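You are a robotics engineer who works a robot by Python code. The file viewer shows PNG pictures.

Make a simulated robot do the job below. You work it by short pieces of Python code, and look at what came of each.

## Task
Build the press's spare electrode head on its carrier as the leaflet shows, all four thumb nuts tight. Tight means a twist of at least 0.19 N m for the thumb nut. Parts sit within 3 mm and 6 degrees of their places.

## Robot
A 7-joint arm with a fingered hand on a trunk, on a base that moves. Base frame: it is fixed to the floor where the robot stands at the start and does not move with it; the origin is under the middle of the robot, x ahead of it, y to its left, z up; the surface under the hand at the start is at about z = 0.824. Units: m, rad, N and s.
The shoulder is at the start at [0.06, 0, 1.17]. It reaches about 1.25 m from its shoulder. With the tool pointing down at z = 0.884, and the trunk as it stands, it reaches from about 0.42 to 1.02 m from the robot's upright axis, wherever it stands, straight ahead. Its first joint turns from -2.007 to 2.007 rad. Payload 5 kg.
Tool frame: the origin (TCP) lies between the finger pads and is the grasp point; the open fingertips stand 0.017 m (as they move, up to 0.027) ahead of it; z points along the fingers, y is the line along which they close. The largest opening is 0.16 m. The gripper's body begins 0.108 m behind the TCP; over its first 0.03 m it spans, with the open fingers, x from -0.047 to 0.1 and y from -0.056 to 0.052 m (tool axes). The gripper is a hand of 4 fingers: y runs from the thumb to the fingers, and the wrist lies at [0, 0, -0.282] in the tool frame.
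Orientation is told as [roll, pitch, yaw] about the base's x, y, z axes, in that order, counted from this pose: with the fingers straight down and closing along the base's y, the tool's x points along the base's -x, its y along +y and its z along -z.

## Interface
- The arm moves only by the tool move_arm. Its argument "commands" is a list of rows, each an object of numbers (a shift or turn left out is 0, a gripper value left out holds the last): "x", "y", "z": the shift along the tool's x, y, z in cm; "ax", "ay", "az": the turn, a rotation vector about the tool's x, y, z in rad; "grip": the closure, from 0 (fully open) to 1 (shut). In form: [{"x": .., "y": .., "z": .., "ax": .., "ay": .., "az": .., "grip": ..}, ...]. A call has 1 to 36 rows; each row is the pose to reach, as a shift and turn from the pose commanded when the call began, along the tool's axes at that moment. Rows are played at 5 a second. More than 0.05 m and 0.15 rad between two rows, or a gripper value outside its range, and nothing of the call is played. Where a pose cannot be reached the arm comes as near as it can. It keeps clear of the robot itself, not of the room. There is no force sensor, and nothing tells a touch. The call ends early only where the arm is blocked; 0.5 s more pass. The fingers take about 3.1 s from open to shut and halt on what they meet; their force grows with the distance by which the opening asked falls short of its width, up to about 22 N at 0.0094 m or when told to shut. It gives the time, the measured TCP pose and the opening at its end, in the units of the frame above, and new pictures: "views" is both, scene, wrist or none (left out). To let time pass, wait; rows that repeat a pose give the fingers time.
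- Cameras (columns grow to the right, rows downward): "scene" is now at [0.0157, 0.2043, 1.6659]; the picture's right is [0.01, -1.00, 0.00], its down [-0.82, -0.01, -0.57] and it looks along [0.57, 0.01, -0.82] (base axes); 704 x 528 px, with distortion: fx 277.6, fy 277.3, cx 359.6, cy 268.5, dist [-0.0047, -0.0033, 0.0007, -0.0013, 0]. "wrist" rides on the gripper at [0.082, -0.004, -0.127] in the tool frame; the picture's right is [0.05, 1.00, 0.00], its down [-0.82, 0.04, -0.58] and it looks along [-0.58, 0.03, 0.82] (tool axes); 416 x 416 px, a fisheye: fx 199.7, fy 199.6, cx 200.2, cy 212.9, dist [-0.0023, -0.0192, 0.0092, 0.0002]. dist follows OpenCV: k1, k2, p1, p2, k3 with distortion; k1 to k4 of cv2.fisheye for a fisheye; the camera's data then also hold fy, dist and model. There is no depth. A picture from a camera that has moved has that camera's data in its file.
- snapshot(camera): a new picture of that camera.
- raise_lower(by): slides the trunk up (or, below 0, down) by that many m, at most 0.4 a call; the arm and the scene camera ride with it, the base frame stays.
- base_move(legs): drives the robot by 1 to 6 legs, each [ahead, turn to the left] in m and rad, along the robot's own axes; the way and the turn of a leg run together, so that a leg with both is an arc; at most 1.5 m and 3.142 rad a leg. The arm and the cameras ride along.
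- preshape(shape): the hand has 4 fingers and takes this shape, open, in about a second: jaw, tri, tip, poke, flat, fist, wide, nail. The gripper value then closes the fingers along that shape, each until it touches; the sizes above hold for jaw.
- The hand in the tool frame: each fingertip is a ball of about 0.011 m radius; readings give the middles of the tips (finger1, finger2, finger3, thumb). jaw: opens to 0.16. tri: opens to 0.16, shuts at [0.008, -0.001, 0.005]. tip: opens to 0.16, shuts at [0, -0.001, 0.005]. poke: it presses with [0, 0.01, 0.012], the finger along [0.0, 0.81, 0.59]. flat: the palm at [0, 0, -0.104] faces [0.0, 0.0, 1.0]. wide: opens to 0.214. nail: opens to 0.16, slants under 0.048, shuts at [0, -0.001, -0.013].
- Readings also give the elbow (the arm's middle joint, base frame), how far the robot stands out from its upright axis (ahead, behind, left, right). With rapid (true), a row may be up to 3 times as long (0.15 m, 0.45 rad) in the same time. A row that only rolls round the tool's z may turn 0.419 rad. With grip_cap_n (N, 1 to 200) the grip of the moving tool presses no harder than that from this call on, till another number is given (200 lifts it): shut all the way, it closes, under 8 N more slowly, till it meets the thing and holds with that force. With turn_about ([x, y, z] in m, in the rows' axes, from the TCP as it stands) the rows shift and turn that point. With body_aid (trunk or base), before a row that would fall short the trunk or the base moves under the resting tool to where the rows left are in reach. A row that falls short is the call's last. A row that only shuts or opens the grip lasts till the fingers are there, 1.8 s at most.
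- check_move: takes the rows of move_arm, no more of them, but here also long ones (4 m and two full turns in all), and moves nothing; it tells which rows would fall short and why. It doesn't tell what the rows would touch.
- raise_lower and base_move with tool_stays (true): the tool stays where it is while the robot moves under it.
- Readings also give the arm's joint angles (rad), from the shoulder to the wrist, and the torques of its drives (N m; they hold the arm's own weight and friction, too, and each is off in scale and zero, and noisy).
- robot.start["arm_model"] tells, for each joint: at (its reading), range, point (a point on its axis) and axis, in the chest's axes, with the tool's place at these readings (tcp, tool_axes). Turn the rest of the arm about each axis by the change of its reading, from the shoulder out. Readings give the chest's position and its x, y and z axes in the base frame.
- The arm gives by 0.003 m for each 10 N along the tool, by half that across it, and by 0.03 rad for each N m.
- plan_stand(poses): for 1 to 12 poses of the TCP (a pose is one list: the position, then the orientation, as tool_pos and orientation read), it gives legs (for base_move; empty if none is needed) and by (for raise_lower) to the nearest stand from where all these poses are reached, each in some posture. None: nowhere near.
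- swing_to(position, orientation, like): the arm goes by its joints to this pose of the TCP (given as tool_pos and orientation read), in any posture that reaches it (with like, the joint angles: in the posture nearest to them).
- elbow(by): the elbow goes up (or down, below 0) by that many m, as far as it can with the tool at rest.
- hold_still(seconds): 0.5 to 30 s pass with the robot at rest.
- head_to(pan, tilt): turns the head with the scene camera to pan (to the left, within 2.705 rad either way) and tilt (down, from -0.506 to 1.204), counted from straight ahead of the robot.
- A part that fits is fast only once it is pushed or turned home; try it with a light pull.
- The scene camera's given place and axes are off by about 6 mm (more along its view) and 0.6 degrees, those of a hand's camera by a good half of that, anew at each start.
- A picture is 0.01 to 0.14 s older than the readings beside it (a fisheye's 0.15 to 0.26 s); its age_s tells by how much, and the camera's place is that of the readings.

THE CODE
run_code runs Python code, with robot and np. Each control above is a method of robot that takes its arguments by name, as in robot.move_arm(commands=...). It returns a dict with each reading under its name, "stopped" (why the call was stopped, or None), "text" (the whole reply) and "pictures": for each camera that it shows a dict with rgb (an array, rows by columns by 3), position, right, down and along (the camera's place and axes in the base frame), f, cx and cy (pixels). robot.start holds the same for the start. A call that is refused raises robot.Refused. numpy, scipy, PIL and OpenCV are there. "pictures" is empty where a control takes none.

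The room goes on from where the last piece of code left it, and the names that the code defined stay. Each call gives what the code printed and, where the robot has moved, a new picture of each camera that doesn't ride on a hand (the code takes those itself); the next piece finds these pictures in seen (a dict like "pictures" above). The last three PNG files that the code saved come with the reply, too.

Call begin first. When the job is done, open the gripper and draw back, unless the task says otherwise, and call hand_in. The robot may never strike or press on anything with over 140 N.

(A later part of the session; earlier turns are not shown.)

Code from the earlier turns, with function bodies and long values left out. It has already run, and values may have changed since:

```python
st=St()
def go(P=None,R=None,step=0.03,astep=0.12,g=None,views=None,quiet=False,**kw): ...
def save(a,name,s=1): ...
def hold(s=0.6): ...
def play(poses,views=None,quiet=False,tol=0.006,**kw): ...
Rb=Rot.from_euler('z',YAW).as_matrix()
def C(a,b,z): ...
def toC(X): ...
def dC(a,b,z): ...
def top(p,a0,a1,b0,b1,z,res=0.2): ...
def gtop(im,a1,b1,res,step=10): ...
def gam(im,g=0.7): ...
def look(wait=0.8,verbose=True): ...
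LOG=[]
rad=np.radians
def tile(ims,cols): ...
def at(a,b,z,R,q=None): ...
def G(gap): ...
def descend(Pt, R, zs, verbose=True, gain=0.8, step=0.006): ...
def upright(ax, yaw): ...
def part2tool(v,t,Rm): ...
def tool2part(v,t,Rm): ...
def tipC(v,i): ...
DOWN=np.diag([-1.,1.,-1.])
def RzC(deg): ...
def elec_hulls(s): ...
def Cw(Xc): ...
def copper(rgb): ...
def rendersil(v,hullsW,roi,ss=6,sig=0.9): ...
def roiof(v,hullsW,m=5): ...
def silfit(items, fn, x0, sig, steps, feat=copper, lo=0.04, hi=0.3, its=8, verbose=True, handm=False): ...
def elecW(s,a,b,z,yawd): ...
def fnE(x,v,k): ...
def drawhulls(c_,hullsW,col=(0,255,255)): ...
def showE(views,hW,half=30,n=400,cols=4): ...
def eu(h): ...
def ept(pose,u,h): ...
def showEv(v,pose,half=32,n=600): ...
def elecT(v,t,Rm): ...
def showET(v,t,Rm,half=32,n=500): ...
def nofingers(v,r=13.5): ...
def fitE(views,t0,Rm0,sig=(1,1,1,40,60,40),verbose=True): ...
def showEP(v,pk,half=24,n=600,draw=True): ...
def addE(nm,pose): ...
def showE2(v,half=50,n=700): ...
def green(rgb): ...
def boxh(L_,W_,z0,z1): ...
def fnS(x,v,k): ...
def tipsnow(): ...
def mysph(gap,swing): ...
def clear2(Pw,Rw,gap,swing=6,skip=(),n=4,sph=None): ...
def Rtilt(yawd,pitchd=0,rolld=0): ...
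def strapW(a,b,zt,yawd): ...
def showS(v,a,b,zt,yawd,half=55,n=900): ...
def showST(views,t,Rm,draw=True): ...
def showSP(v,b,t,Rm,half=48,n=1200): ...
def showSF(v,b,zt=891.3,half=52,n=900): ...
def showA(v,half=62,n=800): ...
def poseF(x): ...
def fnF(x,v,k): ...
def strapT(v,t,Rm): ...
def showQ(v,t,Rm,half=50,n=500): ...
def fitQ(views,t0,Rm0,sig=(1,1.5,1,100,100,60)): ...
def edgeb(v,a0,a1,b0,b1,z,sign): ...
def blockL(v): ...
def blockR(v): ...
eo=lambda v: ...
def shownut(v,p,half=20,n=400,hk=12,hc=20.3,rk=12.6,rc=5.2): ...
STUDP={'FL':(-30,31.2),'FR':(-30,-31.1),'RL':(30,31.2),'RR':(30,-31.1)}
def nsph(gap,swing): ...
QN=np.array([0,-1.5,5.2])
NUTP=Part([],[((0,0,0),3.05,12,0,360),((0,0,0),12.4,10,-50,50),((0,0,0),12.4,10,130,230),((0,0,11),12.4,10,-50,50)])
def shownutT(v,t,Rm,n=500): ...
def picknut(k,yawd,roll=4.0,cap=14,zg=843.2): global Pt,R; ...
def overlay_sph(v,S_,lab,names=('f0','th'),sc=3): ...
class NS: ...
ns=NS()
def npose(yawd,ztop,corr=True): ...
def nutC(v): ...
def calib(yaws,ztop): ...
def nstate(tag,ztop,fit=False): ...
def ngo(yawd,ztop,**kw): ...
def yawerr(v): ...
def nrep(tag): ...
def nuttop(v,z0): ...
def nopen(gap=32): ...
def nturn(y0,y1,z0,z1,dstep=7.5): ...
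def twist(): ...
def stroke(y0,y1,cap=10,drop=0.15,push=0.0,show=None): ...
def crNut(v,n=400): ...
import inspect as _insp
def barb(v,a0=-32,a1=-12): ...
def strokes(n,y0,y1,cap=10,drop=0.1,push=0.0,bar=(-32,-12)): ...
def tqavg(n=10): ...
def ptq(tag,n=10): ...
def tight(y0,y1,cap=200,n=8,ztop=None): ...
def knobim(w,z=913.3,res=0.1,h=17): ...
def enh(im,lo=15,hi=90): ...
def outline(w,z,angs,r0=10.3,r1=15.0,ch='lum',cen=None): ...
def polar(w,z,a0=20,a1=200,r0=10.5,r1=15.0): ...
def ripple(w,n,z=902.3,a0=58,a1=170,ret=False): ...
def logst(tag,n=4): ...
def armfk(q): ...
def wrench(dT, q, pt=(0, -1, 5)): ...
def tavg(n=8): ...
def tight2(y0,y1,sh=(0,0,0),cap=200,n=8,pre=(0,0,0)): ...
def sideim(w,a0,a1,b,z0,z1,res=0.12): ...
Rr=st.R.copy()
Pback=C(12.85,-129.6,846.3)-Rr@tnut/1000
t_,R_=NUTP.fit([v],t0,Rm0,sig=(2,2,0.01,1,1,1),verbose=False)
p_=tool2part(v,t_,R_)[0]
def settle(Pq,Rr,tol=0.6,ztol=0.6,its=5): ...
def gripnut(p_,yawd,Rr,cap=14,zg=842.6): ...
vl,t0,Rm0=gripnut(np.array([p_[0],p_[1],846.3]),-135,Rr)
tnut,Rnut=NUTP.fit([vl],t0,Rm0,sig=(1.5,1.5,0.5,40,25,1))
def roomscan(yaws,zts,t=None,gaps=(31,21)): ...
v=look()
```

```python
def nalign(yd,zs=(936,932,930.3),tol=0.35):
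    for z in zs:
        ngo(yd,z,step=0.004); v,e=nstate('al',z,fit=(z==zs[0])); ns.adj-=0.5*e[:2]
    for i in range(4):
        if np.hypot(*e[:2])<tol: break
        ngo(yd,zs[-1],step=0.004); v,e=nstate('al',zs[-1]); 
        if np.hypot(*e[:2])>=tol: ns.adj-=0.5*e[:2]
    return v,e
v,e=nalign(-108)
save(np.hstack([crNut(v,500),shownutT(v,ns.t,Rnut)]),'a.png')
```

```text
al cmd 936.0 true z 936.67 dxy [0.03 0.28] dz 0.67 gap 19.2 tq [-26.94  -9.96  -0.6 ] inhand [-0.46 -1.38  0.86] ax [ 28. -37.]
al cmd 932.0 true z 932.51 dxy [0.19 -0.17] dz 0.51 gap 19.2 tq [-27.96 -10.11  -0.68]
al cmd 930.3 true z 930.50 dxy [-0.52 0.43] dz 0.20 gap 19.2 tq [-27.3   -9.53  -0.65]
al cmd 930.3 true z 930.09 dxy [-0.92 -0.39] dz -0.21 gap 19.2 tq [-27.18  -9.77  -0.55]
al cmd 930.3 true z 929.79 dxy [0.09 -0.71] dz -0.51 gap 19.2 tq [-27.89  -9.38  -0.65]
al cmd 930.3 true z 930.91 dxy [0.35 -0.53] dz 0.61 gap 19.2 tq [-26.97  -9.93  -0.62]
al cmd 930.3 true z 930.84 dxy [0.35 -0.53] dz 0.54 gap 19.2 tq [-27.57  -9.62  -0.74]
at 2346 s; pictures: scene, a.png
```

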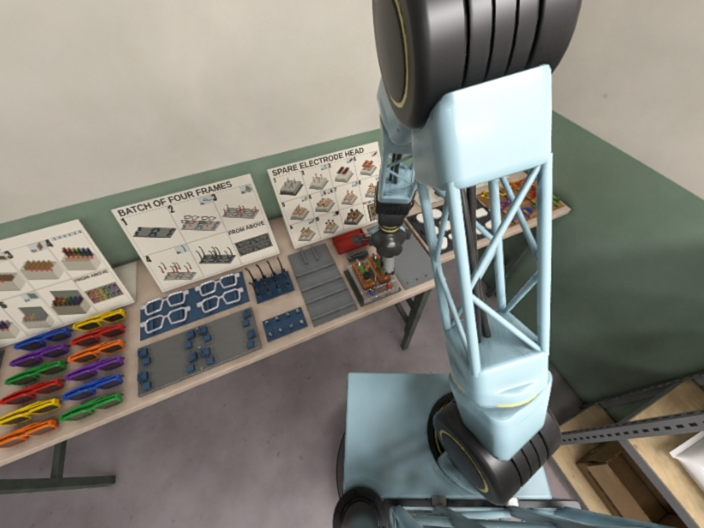

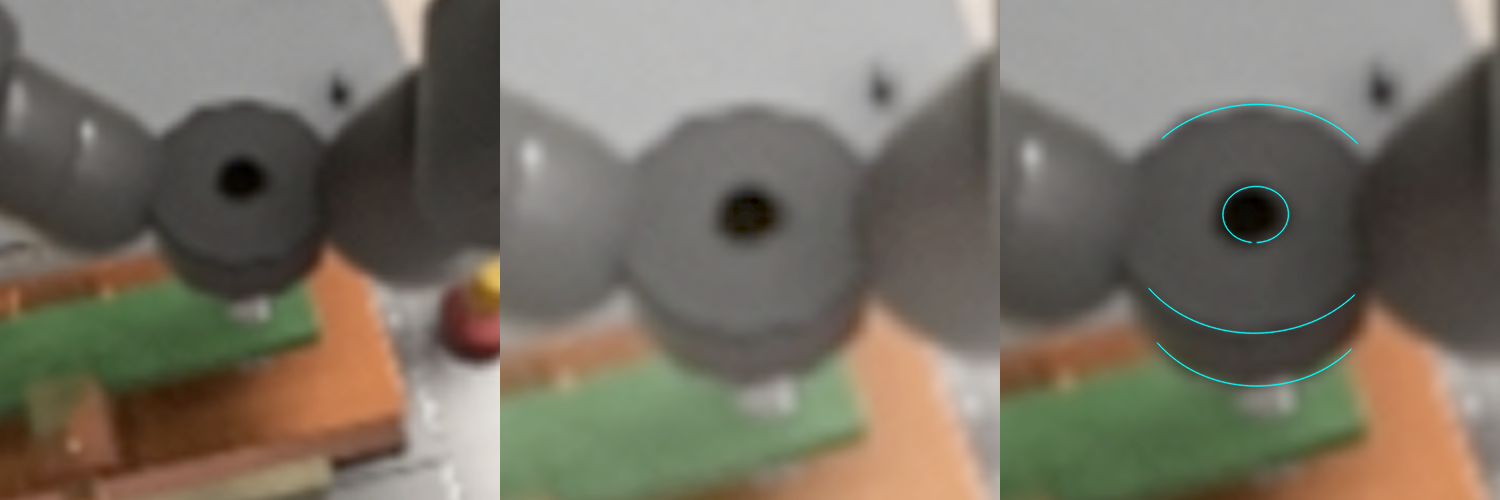

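```python
t_,R_=NUTP.fit([v],ns.t,Rnut,sig=(1.5,1.5,0.4,40,25,1)); ns.t=t_.copy()
v,e=nalign(-108,zs=(930.3,),tol=0.45)
def ndown(yd,z0,zmin=914.5,dz=1.4,thr=1.2):
    z=z0; base=None
    while z>zmin:
        z-=dz; ngo(yd,z,step=0.002); v,e=nstate('dn',z,fit=True)
        if z>926: ns.adj-=0.3*e[:2]
        if e[2]>thr: print('held up'); break
    return v,e
v,e=ndown(-108,930.3,zmin=924)
save(np.hstack([crNut(v,500),shownutT(v,ns.t,Rnut)]),'a.png')
```

```text
fit t [-0.36 -1.35  0.86] d [-0.1  0.7  0.  13.2 16.   0. ] sd [ 0.2  0.1  0.4 24.5 13.2  1. ] n 39 res 0.15
al cmd 930.3 true z 930.58 dxy [0.57 0.48] dz 0.28 gap 19.2 tq [-27.05  -9.69  -0.74] inhand [-0.42 -1.41  0.91] ax [ 15. -29.]
al cmd 930.3 true z 930.68 dxy [-0.13 0.13] dz 0.38 gap 19.2 tq [-27.19  -9.46  -0.56]
dn cmd 928.9 true z 928.79 dxy [-0.40 0.43] dz -0.11 gap 19.2 tq [-27.7   -9.57  -0.58] inhand [-0.48 -1.37  1.02] ax [ 13. -36.]
dn cmd 927.5 true z 927.25 dxy [-0.19 0.56] dz -0.25 gap 19.2 tq [-27.82  -9.84  -0.61] inhand [-0.46 -1.37  0.91] ax [ 19. -29.]
dn cmd 926.1 true z 925.97 dxy [-0.08 0.58] dz -0.13 gap 19.2 tq [-27.78  -9.51  -0.65] inhand [-0.69 -1.31  1.37] ax [-11. -36.]
dn cmd 924.7 true z 924.87 dxy [0.20 0.57] dz 0.17 gap 19.2 tq [-27.98  -9.57  -0.63] inhand [-0.6  -1.3   1.22] ax [ -2. -36.]
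dn cmd 923.3 true z 923.35 dxy [0.30 0.48] dz 0.05 gap 19.2 tq [-27.55  -9.61  -0.67] inhand [-0.69 -1.29  1.42] ax [-10. -40.]
at 2353 s; pictures: scene, a.png
```

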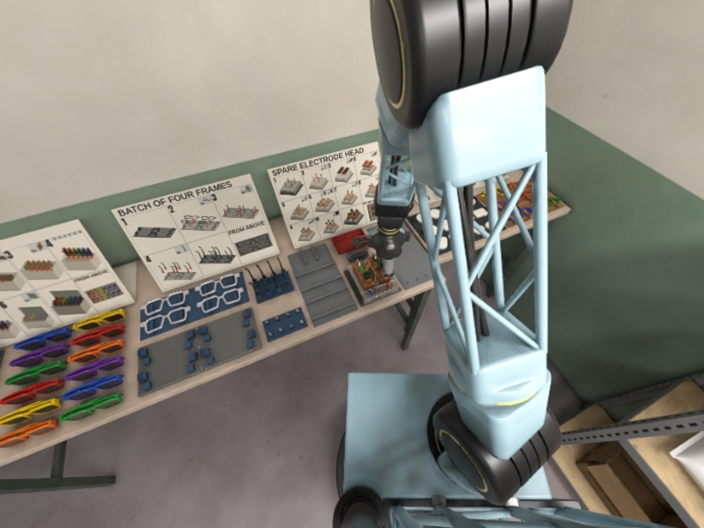

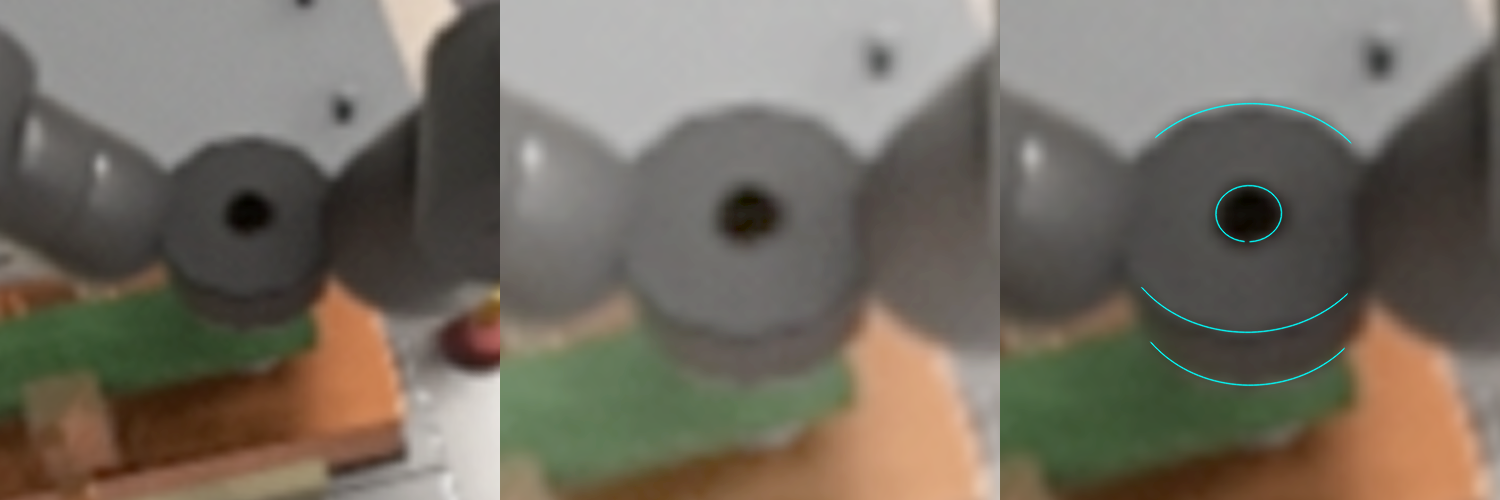

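```python
v,e=ndown(-108,923.3,zmin=914.5,thr=1.1)
print(barb(v))
save(np.hstack([crNut(v,500),shownutT(v,ns.t,Rnut)]),'a.png')
```

```text
dn cmd 921.9 true z 921.87 dxy [0.12 -0.12] dz -0.03 gap 19.2 tq [-27.56  -9.65  -0.7 ] inhand [-1.03 -1.34  1.83] ax [  3. -34.]
dn cmd 920.5 true z 920.06 dxy [0.26 0.15] dz -0.44 gap 19.2 tq [-28.33  -9.36  -0.63] inhand [-0.12 -1.32  0.49] ax [ 23. -20.]
dn cmd 919.1 true z 918.39 dxy [0.24 -0.02] dz -0.71 gap 19.2 tq [-28.16  -9.81  -0.7 ] inhand [-0.56 -1.31  1.17] ax [ 10. -34.]
dn cmd 917.7 true z 917.42 dxy [0.10 -0.83] dz -0.28 gap 19.2 tq [-28.37  -9.76  -0.63] inhand [-0.03 -1.36  0.27] ax [ 49. -25.]
dn cmd 916.3 true z 916.39 dxy [0.04 -0.43] dz 0.09 gap 19.6 tq [-28.24  -9.94  -0.62] inhand [-0.67 -1.68  1.55] ax [  6. -24.]
dn cmd 914.9 true z 916.17 dxy [0.13 -0.37] dz 1.27 gap 19.6 tq [-27.56  -9.08  -0.59] inhand [-0.44 -1.53  0.77] ax [ 19. -22.]
held up
1.2
at 2360 s; pictures: scene, a.png
```

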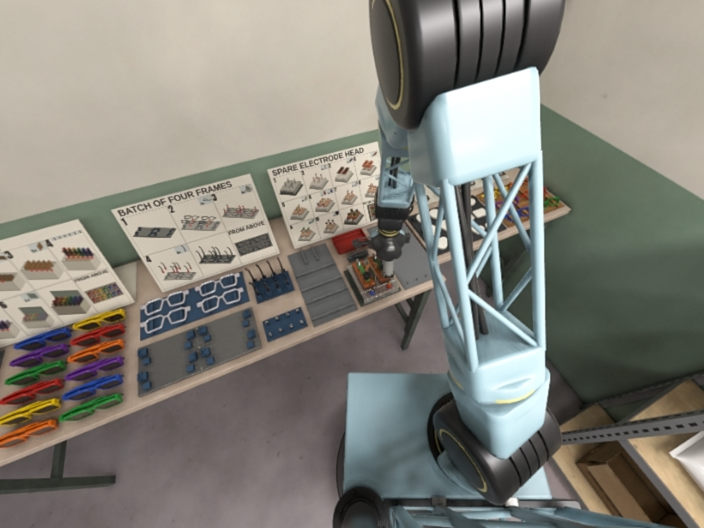

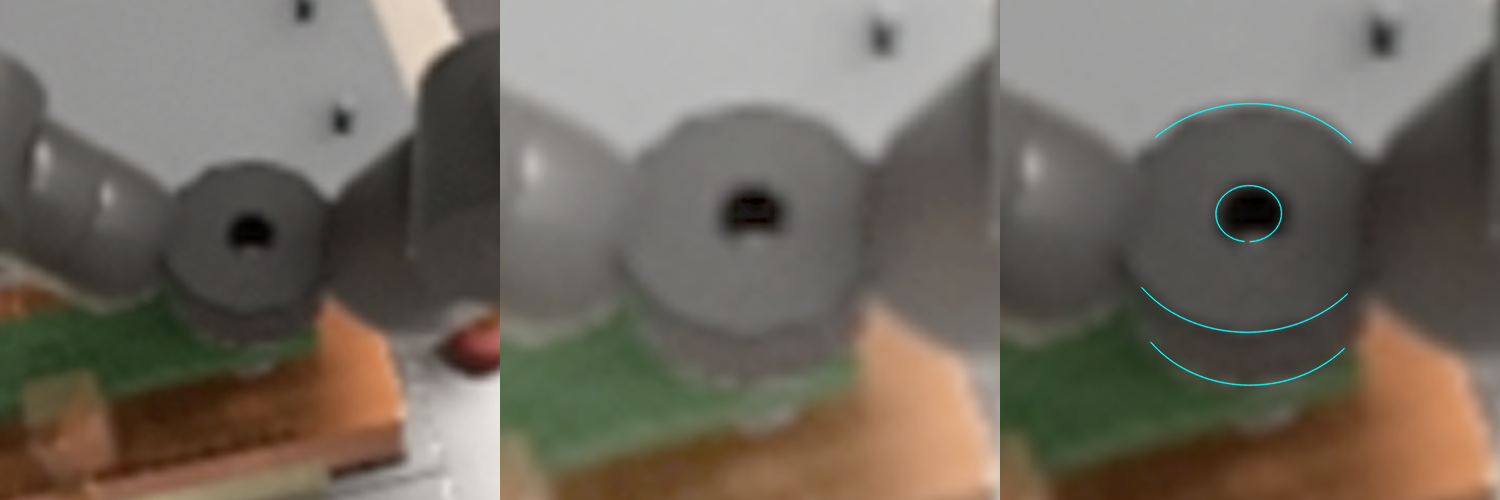

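```python
ims=[gtop(gam(top(v,-45,45,-15,15,899.3,0.2),1.0),45,15,0.2,5)]
nturn(-108,-138,915.2,915.2); ns.turned=30; v=nrep('turn1'); ns.top=916.2
ns.t=np.array([-0.3,-1.2,1.6])
vs=strokes(5,-107,-138,cap=10,drop=0.09,push=0.8)
ims+=[gtop(gam(top(w,-45,45,-15,15,899.3,0.2),1.0),45,15,0.2,5) for w in vs]
save(np.hstack(ims),'a.png',1.5); save(tile([crNut(w,300) for w in vs],5),'b.png')
```

```text
turn1 cmd 915.2 true z 916.44 dxy [0.19 -0.57] dz 1.24 gap 19.2 tq [-27.4   -9.75  -0.61] inhand [ 0.43 -1.53 -0.29] ax [26. -2.]
      yaw -138 err vis 2.5 read 3.4 mrad  tips f [ 0.  19.4  6.1] th [ -0.1 -23.7   4. ]
top 916.92 (off 0.15) est 916.47 | turned 61 | gap 21.2->21.3 | twist 2.4->0.4 mrad tq7 -0.59->-0.69 [-0.2  0.2]
      barrier 2.3 tips z 910.3 910.8 mid [-29.6 -31.4]
top 916.81 (off 0.17) est 916.55 | turned 92 | gap 20.4->20.2 | twist -0.6->0.4 mrad tq7 -0.63->-0.59 [-0.7  0. ]
      barrier 5.8 tips z 913.0 913.5 mid [-29.2 -31.6]
top 916.57 (off 0.29) est 916.47 | turned 123 | gap 21.8->21.4 | twist -2.6->1.4 mrad tq7 -0.69->-0.59 [ 1.2 -0.4]
      barrier 2.6 tips z 912.3 913.2 mid [-29.1 -31.7]
top 916.64 (off 0.25) est 916.46 | turned 154 | gap 22.2->22.1 | twist -0.6->1.4 mrad tq7 -0.70->-0.61 [ 0.5 -0.6]
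      barrier 2.6 tips z 913.5 912.6 mid [-29.2 -31.8]
top 916.57 (off 0.26) est 916.43 | turned 185 | gap 19.5->18.9 | twist -1.6->1.4 mrad tq7 -0.59->-0.65 [-0.7  0.7]
      barrier 1.6 tips z 913.0 913.9 mid [-29.3 -31. ]
at 2394 s; pictures: scene, a.png, b.png
```

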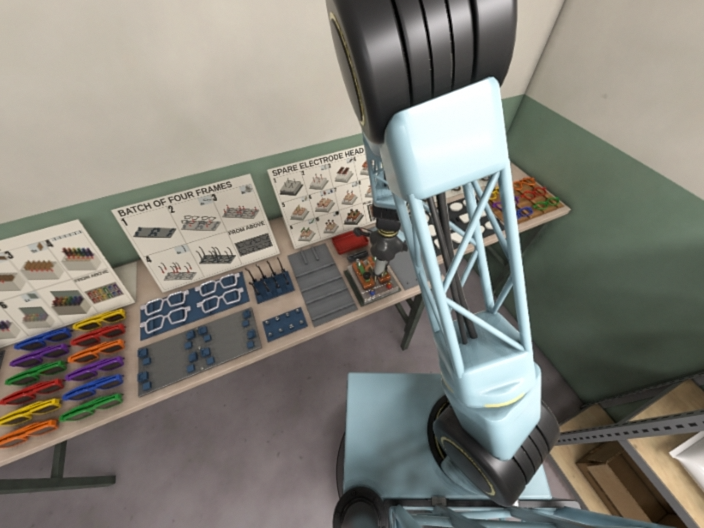

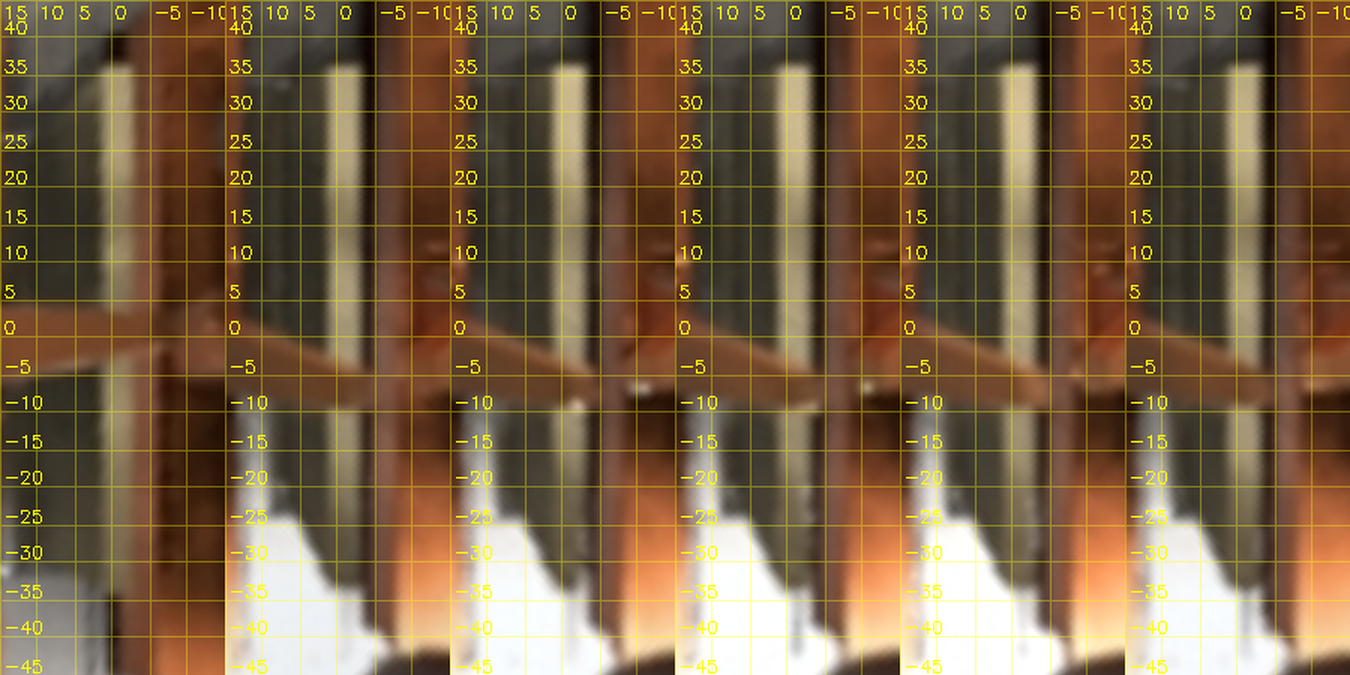

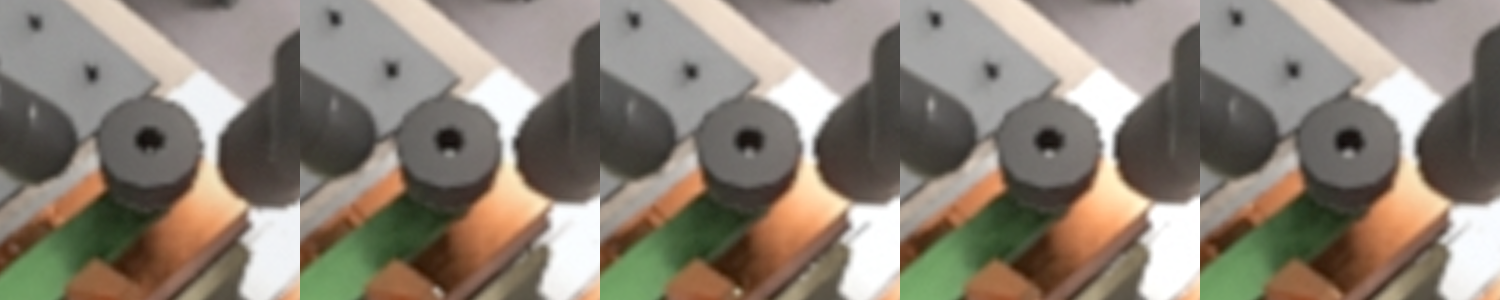

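```python
import io,contextlib
def rundown(n,y0,y1,cap=10,bar=(10,32),b0=-0.6,zstop=913.6):
    out=[]; line=[]
    for i in range(n):
        buf=io.StringIO()
        with contextlib.redirect_stdout(buf): w=stroke(y0,y1,cap=cap,drop=abs(y1-y0)/360)
        out.append(w); b_=barb(w,*bar)
        line.append('%d: top %.1f tq %.2f bar %s tz %.1f/%.1f'%(ns.turned,ns.hist[-1],st.r['joint torques'][6],b_,tipC(w,1)[2],tipC(w,3)[2]))
        if b_ is not None and abs(b_-b0)>1.5: line.append('BARRIER?'); break
        if ns.top<zstop: break
    print('\n'.join(line)); print('est',ns.top,'mid',np.mean([(tipC(w,1)+tipC(w,3))/2 for w in out],0).round(1))
    return out
vs=rundown(20,-108,-138)
save(tile([crNut(w,300) for w in vs[::2]],5),'b.png')
```

```text
215: top 916.2 tq -0.63 bar -0.8 tz 912.0/913.7
245: top 916.2 tq -0.65 bar -0.8 tz 913.4/914.6
275: top 916.0 tq -0.73 bar -0.8 tz 912.2/913.2
305: top 916.0 tq -0.62 bar -0.8 tz 914.1/914.6
335: top 915.9 tq -0.64 bar -0.9 tz 911.8/914.4
365: top 915.9 tq -0.71 bar -0.9 tz 913.3/913.8
395: top 915.6 tq -0.70 bar -0.8 tz 912.7/914.1
425: top 915.6 tq -0.64 bar -0.8 tz 913.6/914.3
455: top 915.5 tq -0.65 bar -0.8 tz 913.0/914.4
485: top 915.6 tq -0.60 bar -0.8 tz 912.8/913.7
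515: top 915.6 tq -0.66 bar -0.9 tz 911.8/914.1
545: top 915.5 tq -0.72 bar -0.9 tz 912.9/914.5
575: top 915.2 tq -0.59 bar -0.9 tz 910.7/912.6
605: top 915.1 tq -0.63 bar -0.8 tz 912.6/913.7
635: top 915.1 tq -0.61 bar -0.8 tz 911.9/913.7
665: top 915.1 tq -0.60 bar -0.9 tz 911.0/912.4
695: top 915.0 tq -0.61 bar -0.9 tz 912.9/912.6
725: top 914.9 tq -0.67 bar -0.8 tz 911.2/911.5
755: top 914.7 tq -0.75 bar -0.8 tz 912.2/912.9
785: top 914.6 tq -0.70 bar -0.8 tz 911.0/912.9
est 914.5462022915657 mid [-29.3 -30.7 913. ]
at 2519 s; pictures: scene, b.png
```

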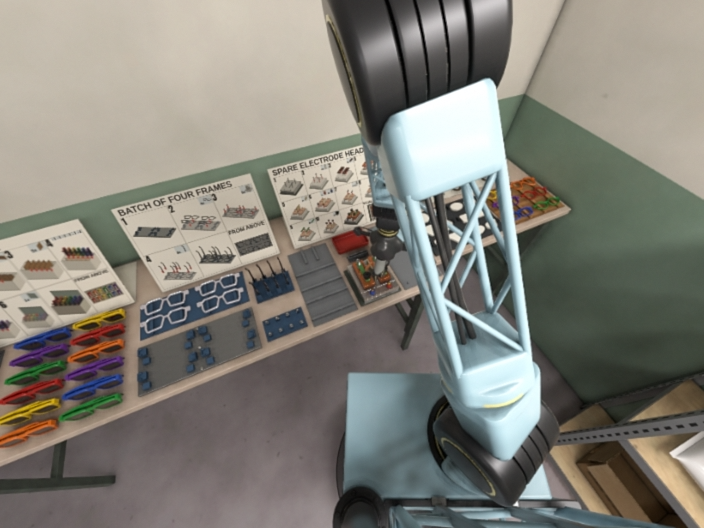

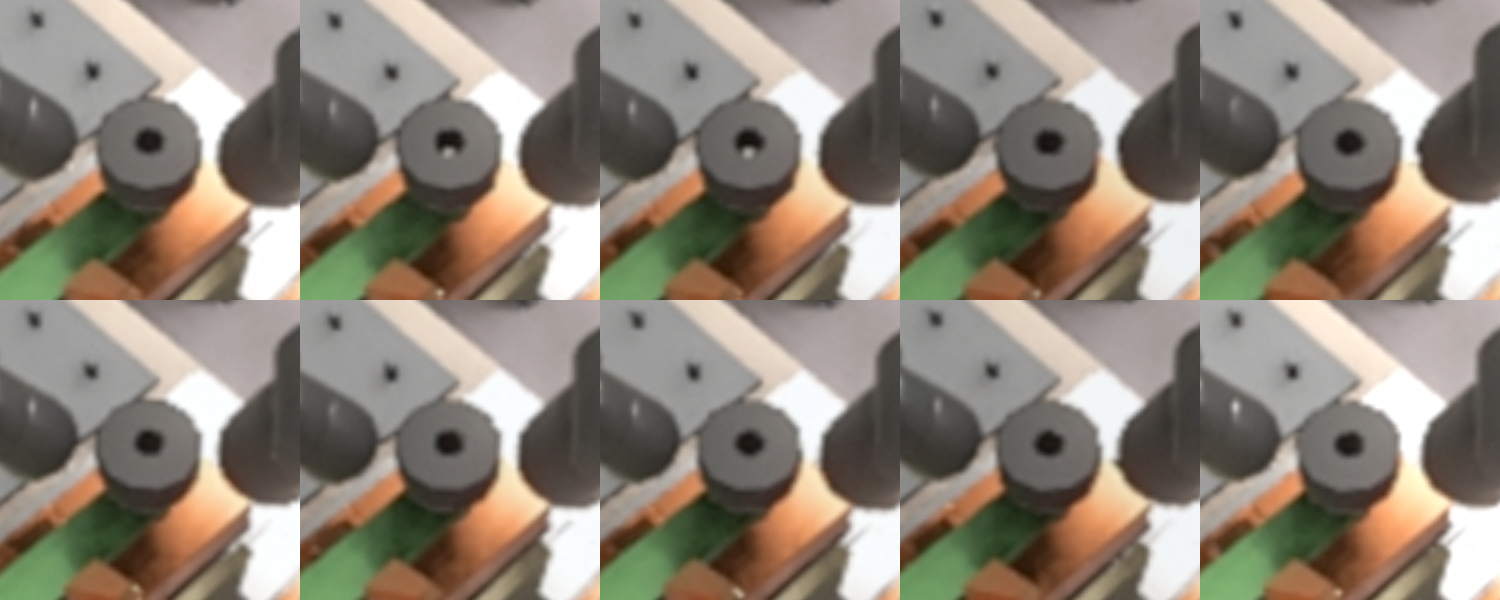

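```python
vs=rundown(22,-109,-136,zstop=913.1)
def phase(w,z=None,span=65):
    aa,bb=STUDP[ns.stud]; z=ns.top if z is None else z; cam=toC(w['position']); a0=np.degrees(np.arctan2(cam[1]-bb,cam[0]-aa))
    angs=np.arange(a0-span,a0+span,2.0); r_,c_=outline(w,z,angs,r0=10.8,r1=14.2)
    t_=rad(angs); A=np.c_[np.ones_like(t_),np.cos(t_),np.sin(t_),np.cos(2*t_),np.sin(2*t_),np.cos(12*t_),np.sin(12*t_)]
    wt=np.ones(len(t_))
    for i in range(4):
        x=np.linalg.lstsq(A*wt[:,None],r_*wt,rcond=None)[0]; res=r_-A@x; wt=1/np.sqrt(1+(res/0.12)**2)
    return round((np.degrees(np.arctan2(x[-1],x[-2]))/12)%30,1), round(np.hypot(x[-2],x[-1]),2), round(float(np.median(np.abs(res))),2)
print([phase(w,z) for w,z in zip(vs,ns.hist[-len(vs):])])
save(tile([crNut(w,300) for w in vs[-10:]],5),'b.png')
```

```text
812: top 914.8 tq -0.64 bar -0.9 tz 911.8/913.6
839: top 914.8 tq -0.71 bar -0.9 tz 911.8/913.2
866: top 914.5 tq -0.70 bar -0.8 tz 912.5/913.1
893: top 914.6 tq -0.59 bar -0.9 tz 914.2/913.6
920: top 914.5 tq -0.70 bar -0.8 tz 912.4/912.9
947: top 914.4 tq -0.68 bar -0.8 tz 911.1/912.3
974: top 914.2 tq -0.60 bar -0.8 tz 912.9/912.1
1001: top 914.2 tq -0.60 bar -0.9 tz 910.7/913.0
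1028: top 914.2 tq -0.57 bar -0.9 tz 911.3/912.7
1055: top 914.1 tq -0.61 bar -0.8 tz 912.8/913.2
1082: top 914.1 tq -0.65 bar -0.8 tz 912.7/912.7
1109: top 913.8 tq -0.68 bar -0.8 tz 912.4/913.1
1136: top 913.9 tq -0.73 bar -0.8 tz 911.9/912.5
1163: top 913.9 tq -0.60 bar -1.0 tz 910.7/911.6
1190: top 913.8 tq -0.76 bar -0.9 tz 913.4/912.6
1217: top 913.5 tq -0.65 bar -0.7 tz 912.4/913.2
1244: top 913.6 tq -0.61 bar -1.0 tz 911.1/912.4
1271: top 913.5 tq -0.67 bar -0.8 tz 912.5/913.1
1298: top 913.5 tq -0.70 bar -0.8 tz 913.1/913.8
1325: top 913.1 tq -0.66 bar -0.7 tz 911.0/912.4
1352: top 913.6 tq -0.59 bar -0.9 tz 911.8/913.0
1379: top 913.2 tq -0.57 bar -0.9 tz 912.1/913.3
est 913.1921645809412 mid [-29.8 -30.5 912.5]
[(np.float64(11.1), np.float64(0.16), 0.09), (np.float64(15.4), np.float64(0.23), 0.11), (np.float64(17.2), np.float64(0.13), 0.09), (np.float64(22.5), np.float64(0.17), 0.09), (np.float64(29.9), np.float64(0.17), 0.1), (np.float64(1.3), np.float64(0.19), 0.1), (np.float64(4.9), np.float64(0.13), 0.09), (np.float64(11.8), np.float64(0.15), 0.08), (np.float64(16.7), np.float64(0.13), 0.07), (np.float64(19.8), np.float64(0.15), 0.08), (np.float64(27.8), np.float64(0.16), 0.06), (np.float64(2.5), np.float64(0.08), 0.06), (np.float64(2.0), np.float64(0.15), 0.13), (np.float64(11.6), np.float64(0.14), 0.08), (np.float64(12.4), np.float64(0.25), 0.09), (np.float64(23.2), np.float64(0.05), 0.11), (np.float64(20.8), np.float64(0.19), 0.05), (np.float64(29.3), np.float64(0.14), 0.07), (np.float64(6.1), np.float64(0.16), 0.11), (np.float64(5.5), np.float64(0.11), 0.06), (np.float64(9.8), np.float64(0.19), 0.14), (np.float64(9.5), np.float64(0.06), 0.12)]
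at 2655 s; pictures: scene, b.png
```

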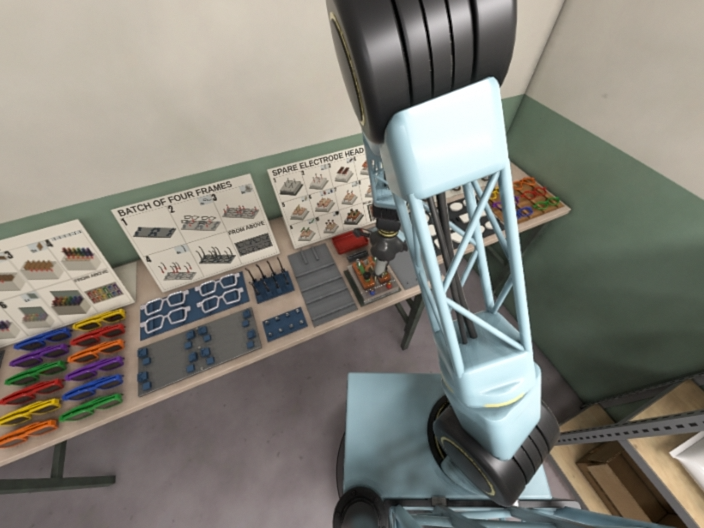

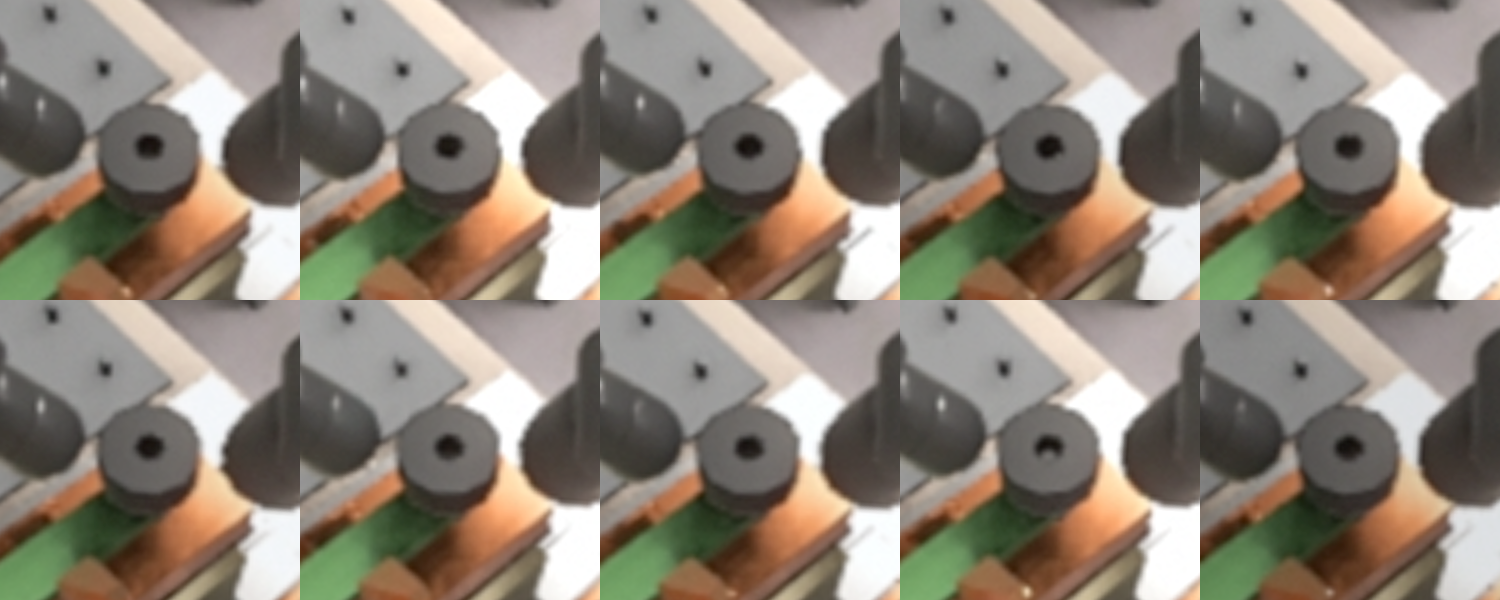

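```python
def tight3(y0,y1,sh=(0,0,0),cap=200,n=6,bar=(10,32)):
    buf=io.StringIO()
    with contextlib.redirect_stdout(buf): M=tight2(y0,y1,sh=sh,cap=cap,n=n)
    w=look(0.5,verbose=False); z_,o_=nuttop(w,ns.top); w2=look(0.5,verbose=False)
    ph=[phase(x,z_) for x in (w,w2)]
    print(buf.getvalue().strip().split('|',1)[1].split(' f [')[0],'| top %.2f ph %s amp %.2f bar %s'%(z_,[float(p[0]) for p in ph],ph[0][1],barb(w,*bar)))
    return M,w
ns.t=np.array([-0.3,-1.2,0.6]); ns.top=913.1
for i in range(6): M,w=tight3(-112,-132)
```

```text
F [-0.1 -0.9  2.5] Mz 0.075 dT7 0.075 | d [-0.1  0.4  1.3] gap 19.8 | top 913.46 ph [0.9, 0.2] amp 0.13 bar -0.8
 F [0.4 2.5 2.5] Mz 0.069 dT7 0.068 | d [-1.   1.8  1.3] gap 22.0 | top 913.28 ph [19.4, 19.6] amp 0.24 bar -0.8
 F [-1.  -0.3  2.8] Mz 0.106 dT7 0.107 | d [-0.5 -0.4  1.9] gap 21.1 | top 913.34 ph [7.0, 6.8] amp 0.05 bar -0.9
 F [-1.3  0.2  4.9] Mz 0.151 dT7 0.152 | d [-0.1  1.  -2.3] gap 19.1 | top 913.26 ph [17.2, 18.5] amp 0.06 bar -0.8
 F [0.2 2.3 5.3] Mz 0.135 dT7 0.133 | d [1.9 1.1 0.9] gap 18.0 | top 913.31 ph [7.1, 8.0] amp 0.10 bar -0.9
 F [0.5 2.4 3.3] Mz 0.106 dT7 0.105 | d [-0.8  1.   0. ] gap 20.7 | top 913.43 ph [8.1, 7.2] amp 0.11 bar -0.8
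at 2752 s; pictures: scene
```

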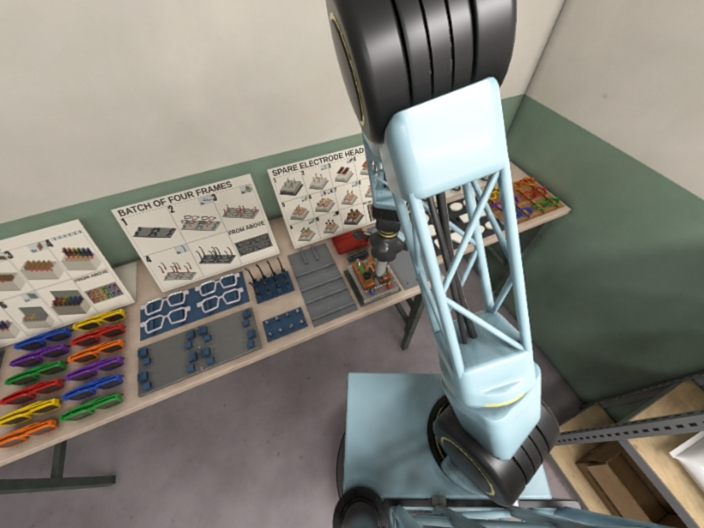

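```python
def phase2(w,z=None):
    aa,bb=STUDP[ns.stud]; z=ns.top if z is None else z; cam=toC(w['position']); a0=np.degrees(np.arctan2(cam[1]-bb,cam[0]-aa))
    acc=np.zeros(2); parts=[]
    for (zz,c0,span) in ((z,a0,65),(z,a0+180,80),(z-11,a0,60)):
        angs=np.arange(c0-span,c0+span,2.0); r_,c_=outline(w,zz,angs,r0=10.8,r1=14.2)
        t_=rad(angs); A=np.c_[np.ones_like(t_),np.cos(t_),np.sin(t_),np.cos(2*t_),np.sin(2*t_),np.cos(12*t_),np.sin(12*t_)]
        wt=np.ones(len(t_))
        for i in range(4):
            x=np.linalg.lstsq(A*wt[:,None],r_*wt,rcond=None)[0]; res=r_-A@x; wt=1/np.sqrt(1+(res/0.12)**2)
        s_=max(float(np.median(np.abs(res))),0.06); acc+=x[-2:]*span/s_**2; parts.append((round((np.degrees(np.arctan2(x[-1],x[-2]))/12)%30),round(float(np.hypot(*x[-2:])),2),round(s_,2)))
    return round(float((np.degrees(np.arctan2(acc[1],acc[0]))/12)%30),1),parts
for w,z in zip(vs[::2],ns.hist[-len(vs)::2]): print(phase2(w,z))
for w in LOG[-12::2]: print(phase2(w,913.3))
```

```text
(11.2, [(11, 0.16, 0.09), (13, 0.14, 0.11), (9, 0.13, 0.12)])
(19.4, [(17, 0.13, 0.09), (23, 0.12, 0.08), (18, 0.11, 0.06)])
(1.8, [(30, 0.17, 0.1), (3, 0.16, 0.09), (2, 0.14, 0.06)])
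(7.4, [(5, 0.13, 0.09), (8, 0.15, 0.07), (9, 0.14, 0.09)])
(18.7, [(17, 0.13, 0.07), (24, 0.1, 0.08), (17, 0.14, 0.06)])
(29.3, [(28, 0.16, 0.06), (30, 0.13, 0.08), (1, 0.17, 0.09)])
(2.5, [(2, 0.15, 0.13), (2, 0.21, 0.1), (3, 0.18, 0.07)])
(11.9, [(12, 0.25, 0.09), (14, 0.08, 0.07), (7, 0.21, 0.11)])
(23.9, [(21, 0.19, 0.06), (27, 0.16, 0.08), (27, 0.13, 0.1)])
(5.7, [(6, 0.16, 0.11), (6, 0.14, 0.08), (5, 0.25, 0.14)])
(9.1, [(10, 0.19, 0.14), (13, 0.09, 0.08), (8, 0.23, 0.06)])
(2.1, [(1, 0.13, 0.07), (6, 0.06, 0.09), (2, 0.12, 0.08)])
(20.3, [(19, 0.24, 0.09), (21, 0.26, 0.07), (21, 0.11, 0.14)])
(7.0, [(7, 0.05, 0.06), (8, 0.11, 0.08), (3, 0.05, 0.1)])
(20.0, [(18, 0.07, 0.08), (21, 0.11, 0.07), (20, 0.18, 0.07)])
(8.0, [(7, 0.09, 0.09), (11, 0.09, 0.08), (6, 0.19, 0.09)])
(8.8, [(8, 0.11, 0.12), (10, 0.08, 0.06), (7, 0.07, 0.08)])
at 2752 s; pictures: none, as the robot has not moved
```

```python
def probe(y0,y1,dstep=4,cap=200,n=4,sh=(0,0,0)):
    zt=ns.top; nopen(); nturn(ns.yaw,y0,ns.z,zt); T0,F0,d0,g0=tavg(8); w=look(0.3,verbose=False); print('open  ph',phase2(w,913.3)[0],'T7 %.2f'%T0[6])
    play([(st.P,st.R,1.0)]*3,grip_cap_n=cap,quiet=True)
    ys=np.linspace(y0,y1,int(round(abs(y1-y0)/dstep))+1)
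    for k_,y_ in enumerate(ys):
        if k_:
            Pq,Rr=npose(y_,zt); play([(Pq+dC(ns.adj[0],ns.adj[1],0)+Rr@np.array(sh)*min(1,1.5*k_/(len(ys)-1))/1000,Rr,st.g)],quiet=True); ns.yaw=y_; ns.z=zt
        t_first=st.r['joint torques'][6]
        T1,F1,d1,g1=tavg(n); w=look(0.3,verbose=False); x,res=wrench(T1-T0,st.r['joint angles'])
        print('%.0f ph %.1f dT7 first %.2f avg %.3f F %s gap %.1f f %s th %s idle %s'%(y_,phase2(w,913.3)[0],t_first-T0[6],(T1-T0)[6],x[:3].round(1),g1,F1[1].round(1),F1[3].round(1),F1[0].round(0)[1:]))
    nopen(); T2,_,_,_=tavg(6); w=look(0.3,verbose=False); print('open  ph',phase2(w,913.3)[0],'T7 %.2f'%T2[6],'bar',barb(w,10,32))
probe(-110,-134)
```

```text
Traceback (most recent call last):
  File "code241", line 2, in probe
    zt=ns.top; nopen(); nturn(ns.yaw,y0,ns.z,zt); T0,F0,d0,g0=tavg(8); w=look(0.3,verbose=False); print('open  ph',phase2(w,913.3)[0],'T7 %.2f'%T0[6])
                                                                         ~~~~^^^^^^^^^^^^^^^^^^^
  File "code22", line 68, in look
    v=snap(wait); v['gap']=st.r['finger_gap']*1000; shp=st.r['shape'] if st.r['shape'] in('tip','tri','jaw') else 'tip'
  File "code11", line 5, in snap
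    if wait: hold(wait)
             ~~~~^^^^^^
  File "code11", line 3, in hold
    upd(robot.hold_still(seconds=s))
        ~~~~~~~~~~~~~~~~^^^^^^^^^^^
Refused: 0.3 is not a number from 0.5 to 30
at 2758 s; pictures: scene
```

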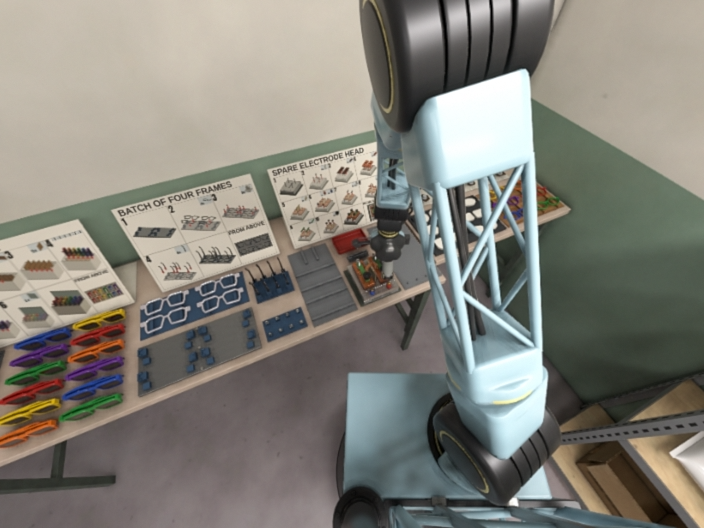

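```python
exec(_insp.getsource(probe).replace('look(0.3','look(0.5'))
probe(-110,-134)
```

```text
open  ph 4.5 T7 -0.61
-110 ph 9.2 dT7 first -0.02 avg 0.034 F [-0.1 -0.9  1.4] gap 22.4 f [ 0.1 19.8  6. ] th [ -0.3 -22.1   2.9] idle [99.  3.]
-114 ph 8.2 dT7 first -0.04 avg 0.039 F [-0.7 -0.6  0.3] gap 22.4 f [-0.1 19.9  5.2] th [ -0.3 -22.1   2.9] idle [99.  3.]
-118 ph 9.9 dT7 first 0.08 avg 0.081 F [-0.7 -0.4  2.9] gap 22.4 f [-0.1 19.9  5.2] th [ -0.3 -22.1   2.9] idle [99.  3.]
-122 ph 9.1 dT7 first 0.12 avg 0.089 F [-2.2 -0.5  0.2] gap 22.3 f [-0.1 19.9  5.2] th [ -0.3 -22.1   2.9] idle [99.  3.]
-126 ph 6.5 dT7 first 0.02 avg 0.064 F [-1.2 -0.9  0.7] gap 21.8 f [-0.1 19.9  5.2] th [ -0.3 -22.1   2.9] idle [99.  3.]
-130 ph 6.5 dT7 first 0.10 avg 0.114 F [-1.3  2.   2.6] gap 21.3 f [-0.1 19.9  5.2] th [ -0.5 -20.5   2.8] idle [99.  3.]
-134 ph 2.8 dT7 first 0.16 avg 0.176 F [1.8 2.1 2.3] gap 21.4 f [-0.1 19.9  5.2] th [ -0.5 -20.5   2.8] idle [99.  3.]
open  ph 6.6 T7 -0.62 bar -0.9
at 2791 s; pictures: scene
```

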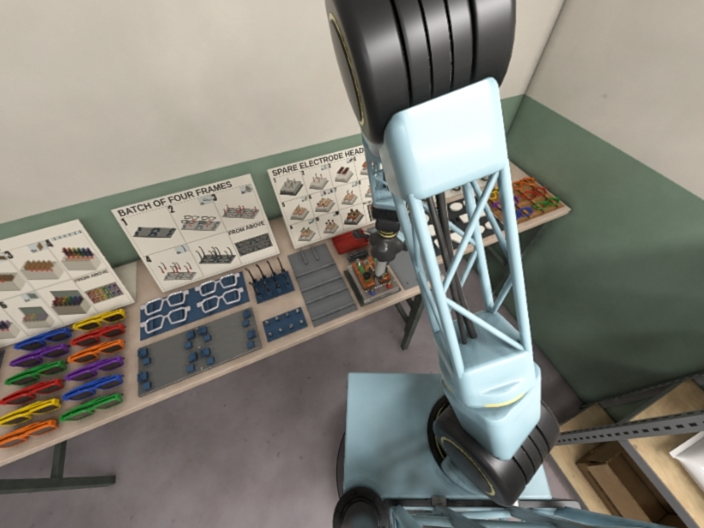

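```python
def squeeze(steps=(24,21,18,15,10),cap=200,log=False):
    for g_ in steps:
        play([(st.P,st.R,G(g_))]*2,grip_cap_n=cap,quiet=True)
        if log: print('   ask',g_,'gap %.1f'%(st.r['finger_gap']*1000),(np.array(st.r['fingertips'])*1000).round(1)[:,1:].tolist())
    play([(st.P,st.R,1.0)]*2,grip_cap_n=cap,quiet=True)
    if log: print('   shut gap %.1f'%(st.r['finger_gap']*1000),(np.array(st.r['fingertips'])*1000).round(1)[:,1:].tolist())
def probe(y0,y1,dstep=3.75,cap=200,n=4,sh=(0,0,0),steps=(24,21,18,15,10),log=False,bar=(10,32)):
    zt=ns.top; nopen(); nturn(ns.yaw,y0,ns.z,zt); T0,F0,d0,g0=tavg(10); w=look(0.5,verbose=False); print('open  ph',phase2(w,913.3)[0],'T7 %.2f'%T0[6],'tips z %.1f %.1f'%(tipC(w,1)[2],tipC(w,3)[2]))
    squeeze(steps,cap,log)
    ys=np.linspace(y0,y1,int(round(abs(y1-y0)/dstep))+1); best=0
    for k_,y_ in enumerate(ys):
        if k_:
            Pq,Rr=npose(y_,zt); play([(Pq+dC(ns.adj[0],ns.adj[1],0)+Rr@np.array(sh)*min(1,1.5*k_/(len(ys)-1))/1000,Rr,st.g)],quiet=True); ns.yaw=y_; ns.z=zt
        T1,F1,d1,g1=tavg(n); w=look(0.5,verbose=False); x,res=wrench(T1-T0,st.r['joint angles']); ph=phase2(w,913.3)[0]; best=max(best,(T1-T0)[6])
        print('%.0f ph %.1f alpha %.0f dT7 %.3f F %s gap %.1f f %s th %s idle %s'%(y_,ph,(ph-(90+y_))%30-15,(T1-T0)[6],x[:3].round(1),g1,F1[1].round(1)[1:],F1[3].round(1)[1:],F1[0].round(0)[1:]))
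    nopen(); T2,_,_,_=tavg(6); w=look(0.5,verbose=False); print('open  ph',phase2(w,913.3)[0],'T7 %.2f'%T2[6],'bar',barb(w,*bar),'top %.2f'%nuttop(w,ns.top)[0])
    return best
ns.t=np.array([-0.3,-1.2,1.2])
probe(-108,-138,log=True)
```

```text
open  ph 6.6 T7 -0.63 tips z 909.1 911.4
   ask 24 gap 24.8 [[111.0, -5.3], [22.0, 6.0], [112.8, -5.5], [-23.5, 3.1]]
   ask 21 gap 22.9 [[106.5, -1.5], [20.7, 6.1], [103.9, 1.1], [-23.5, 3.1]]
   ask 18 gap 22.2 [[99.9, 3.0], [20.7, 6.1], [107.5, -1.5], [-22.2, 2.6]]
   ask 15 gap 22.2 [[96.8, 4.3], [20.7, 6.1], [107.5, -1.5], [-22.2, 2.6]]
   ask 10 gap 22.5 [[95.1, 4.4], [20.1, 6.6], [107.5, -1.5], [-22.2, 2.6]]
   shut gap 22.5 [[95.1, 4.4], [20.1, 6.6], [107.5, -1.5], [-22.2, 2.6]]
-108 ph 6.6 alpha 10 dT7 0.089 F [1.2 1.8 1.4] gap 22.5 f [20.1  6.6] th [-22.2   2.6] idle [95.  4.]
-112 ph 4.1 alpha 11 dT7 0.109 F [2.  2.9 0.9] gap 22.6 f [21.1  6.4] th [-22.2   2.6] idle [95.  4.]
-116 ph 1.8 alpha 12 dT7 0.169 F [1.5 3.3 2.5] gap 22.6 f [21.1  6.4] th [-22.2   2.6] idle [95.  4.]
-119 ph 5.6 alpha -10 dT7 0.167 F [1.2 2.9 0.7] gap 22.5 f [21.1  6.4] th [-22.2   2.6] idle [95.  4.]
-123 ph 4.1 alpha -8 dT7 0.174 F [2.6 2.6 1.7] gap 22.5 f [21.1  6.4] th [-22.2   2.6] idle [95.  4.]
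-127 ph 5.6 alpha -3 dT7 0.129 F [-0.7  2.7  0.9] gap 21.8 f [19.8  6.1] th [-22.2   2.6] idle [95.  4.]
-130 ph 2.0 alpha -2 dT7 0.077 F [0.5 2.2 0.9] gap 21.5 f [19.8  6.1] th [-22.2   2.6] idle [95.  4.]
-134 ph 1.7 alpha 1 dT7 0.129 F [0.7 2.6 1.1] gap 21.1 f [19.8  6.1] th [-21.2   2.8] idle [95.  4.]
-138 ph 2.1 alpha 5 dT7 0.192 F [1.9 2.5 1. ] gap 21.6 f [19.1  6.3] th [-21.2   2.8] idle [95.  4.]
open  ph 4.7 T7 -0.61 bar -0.9 top 913.26
at 2835 s; pictures: scene
```

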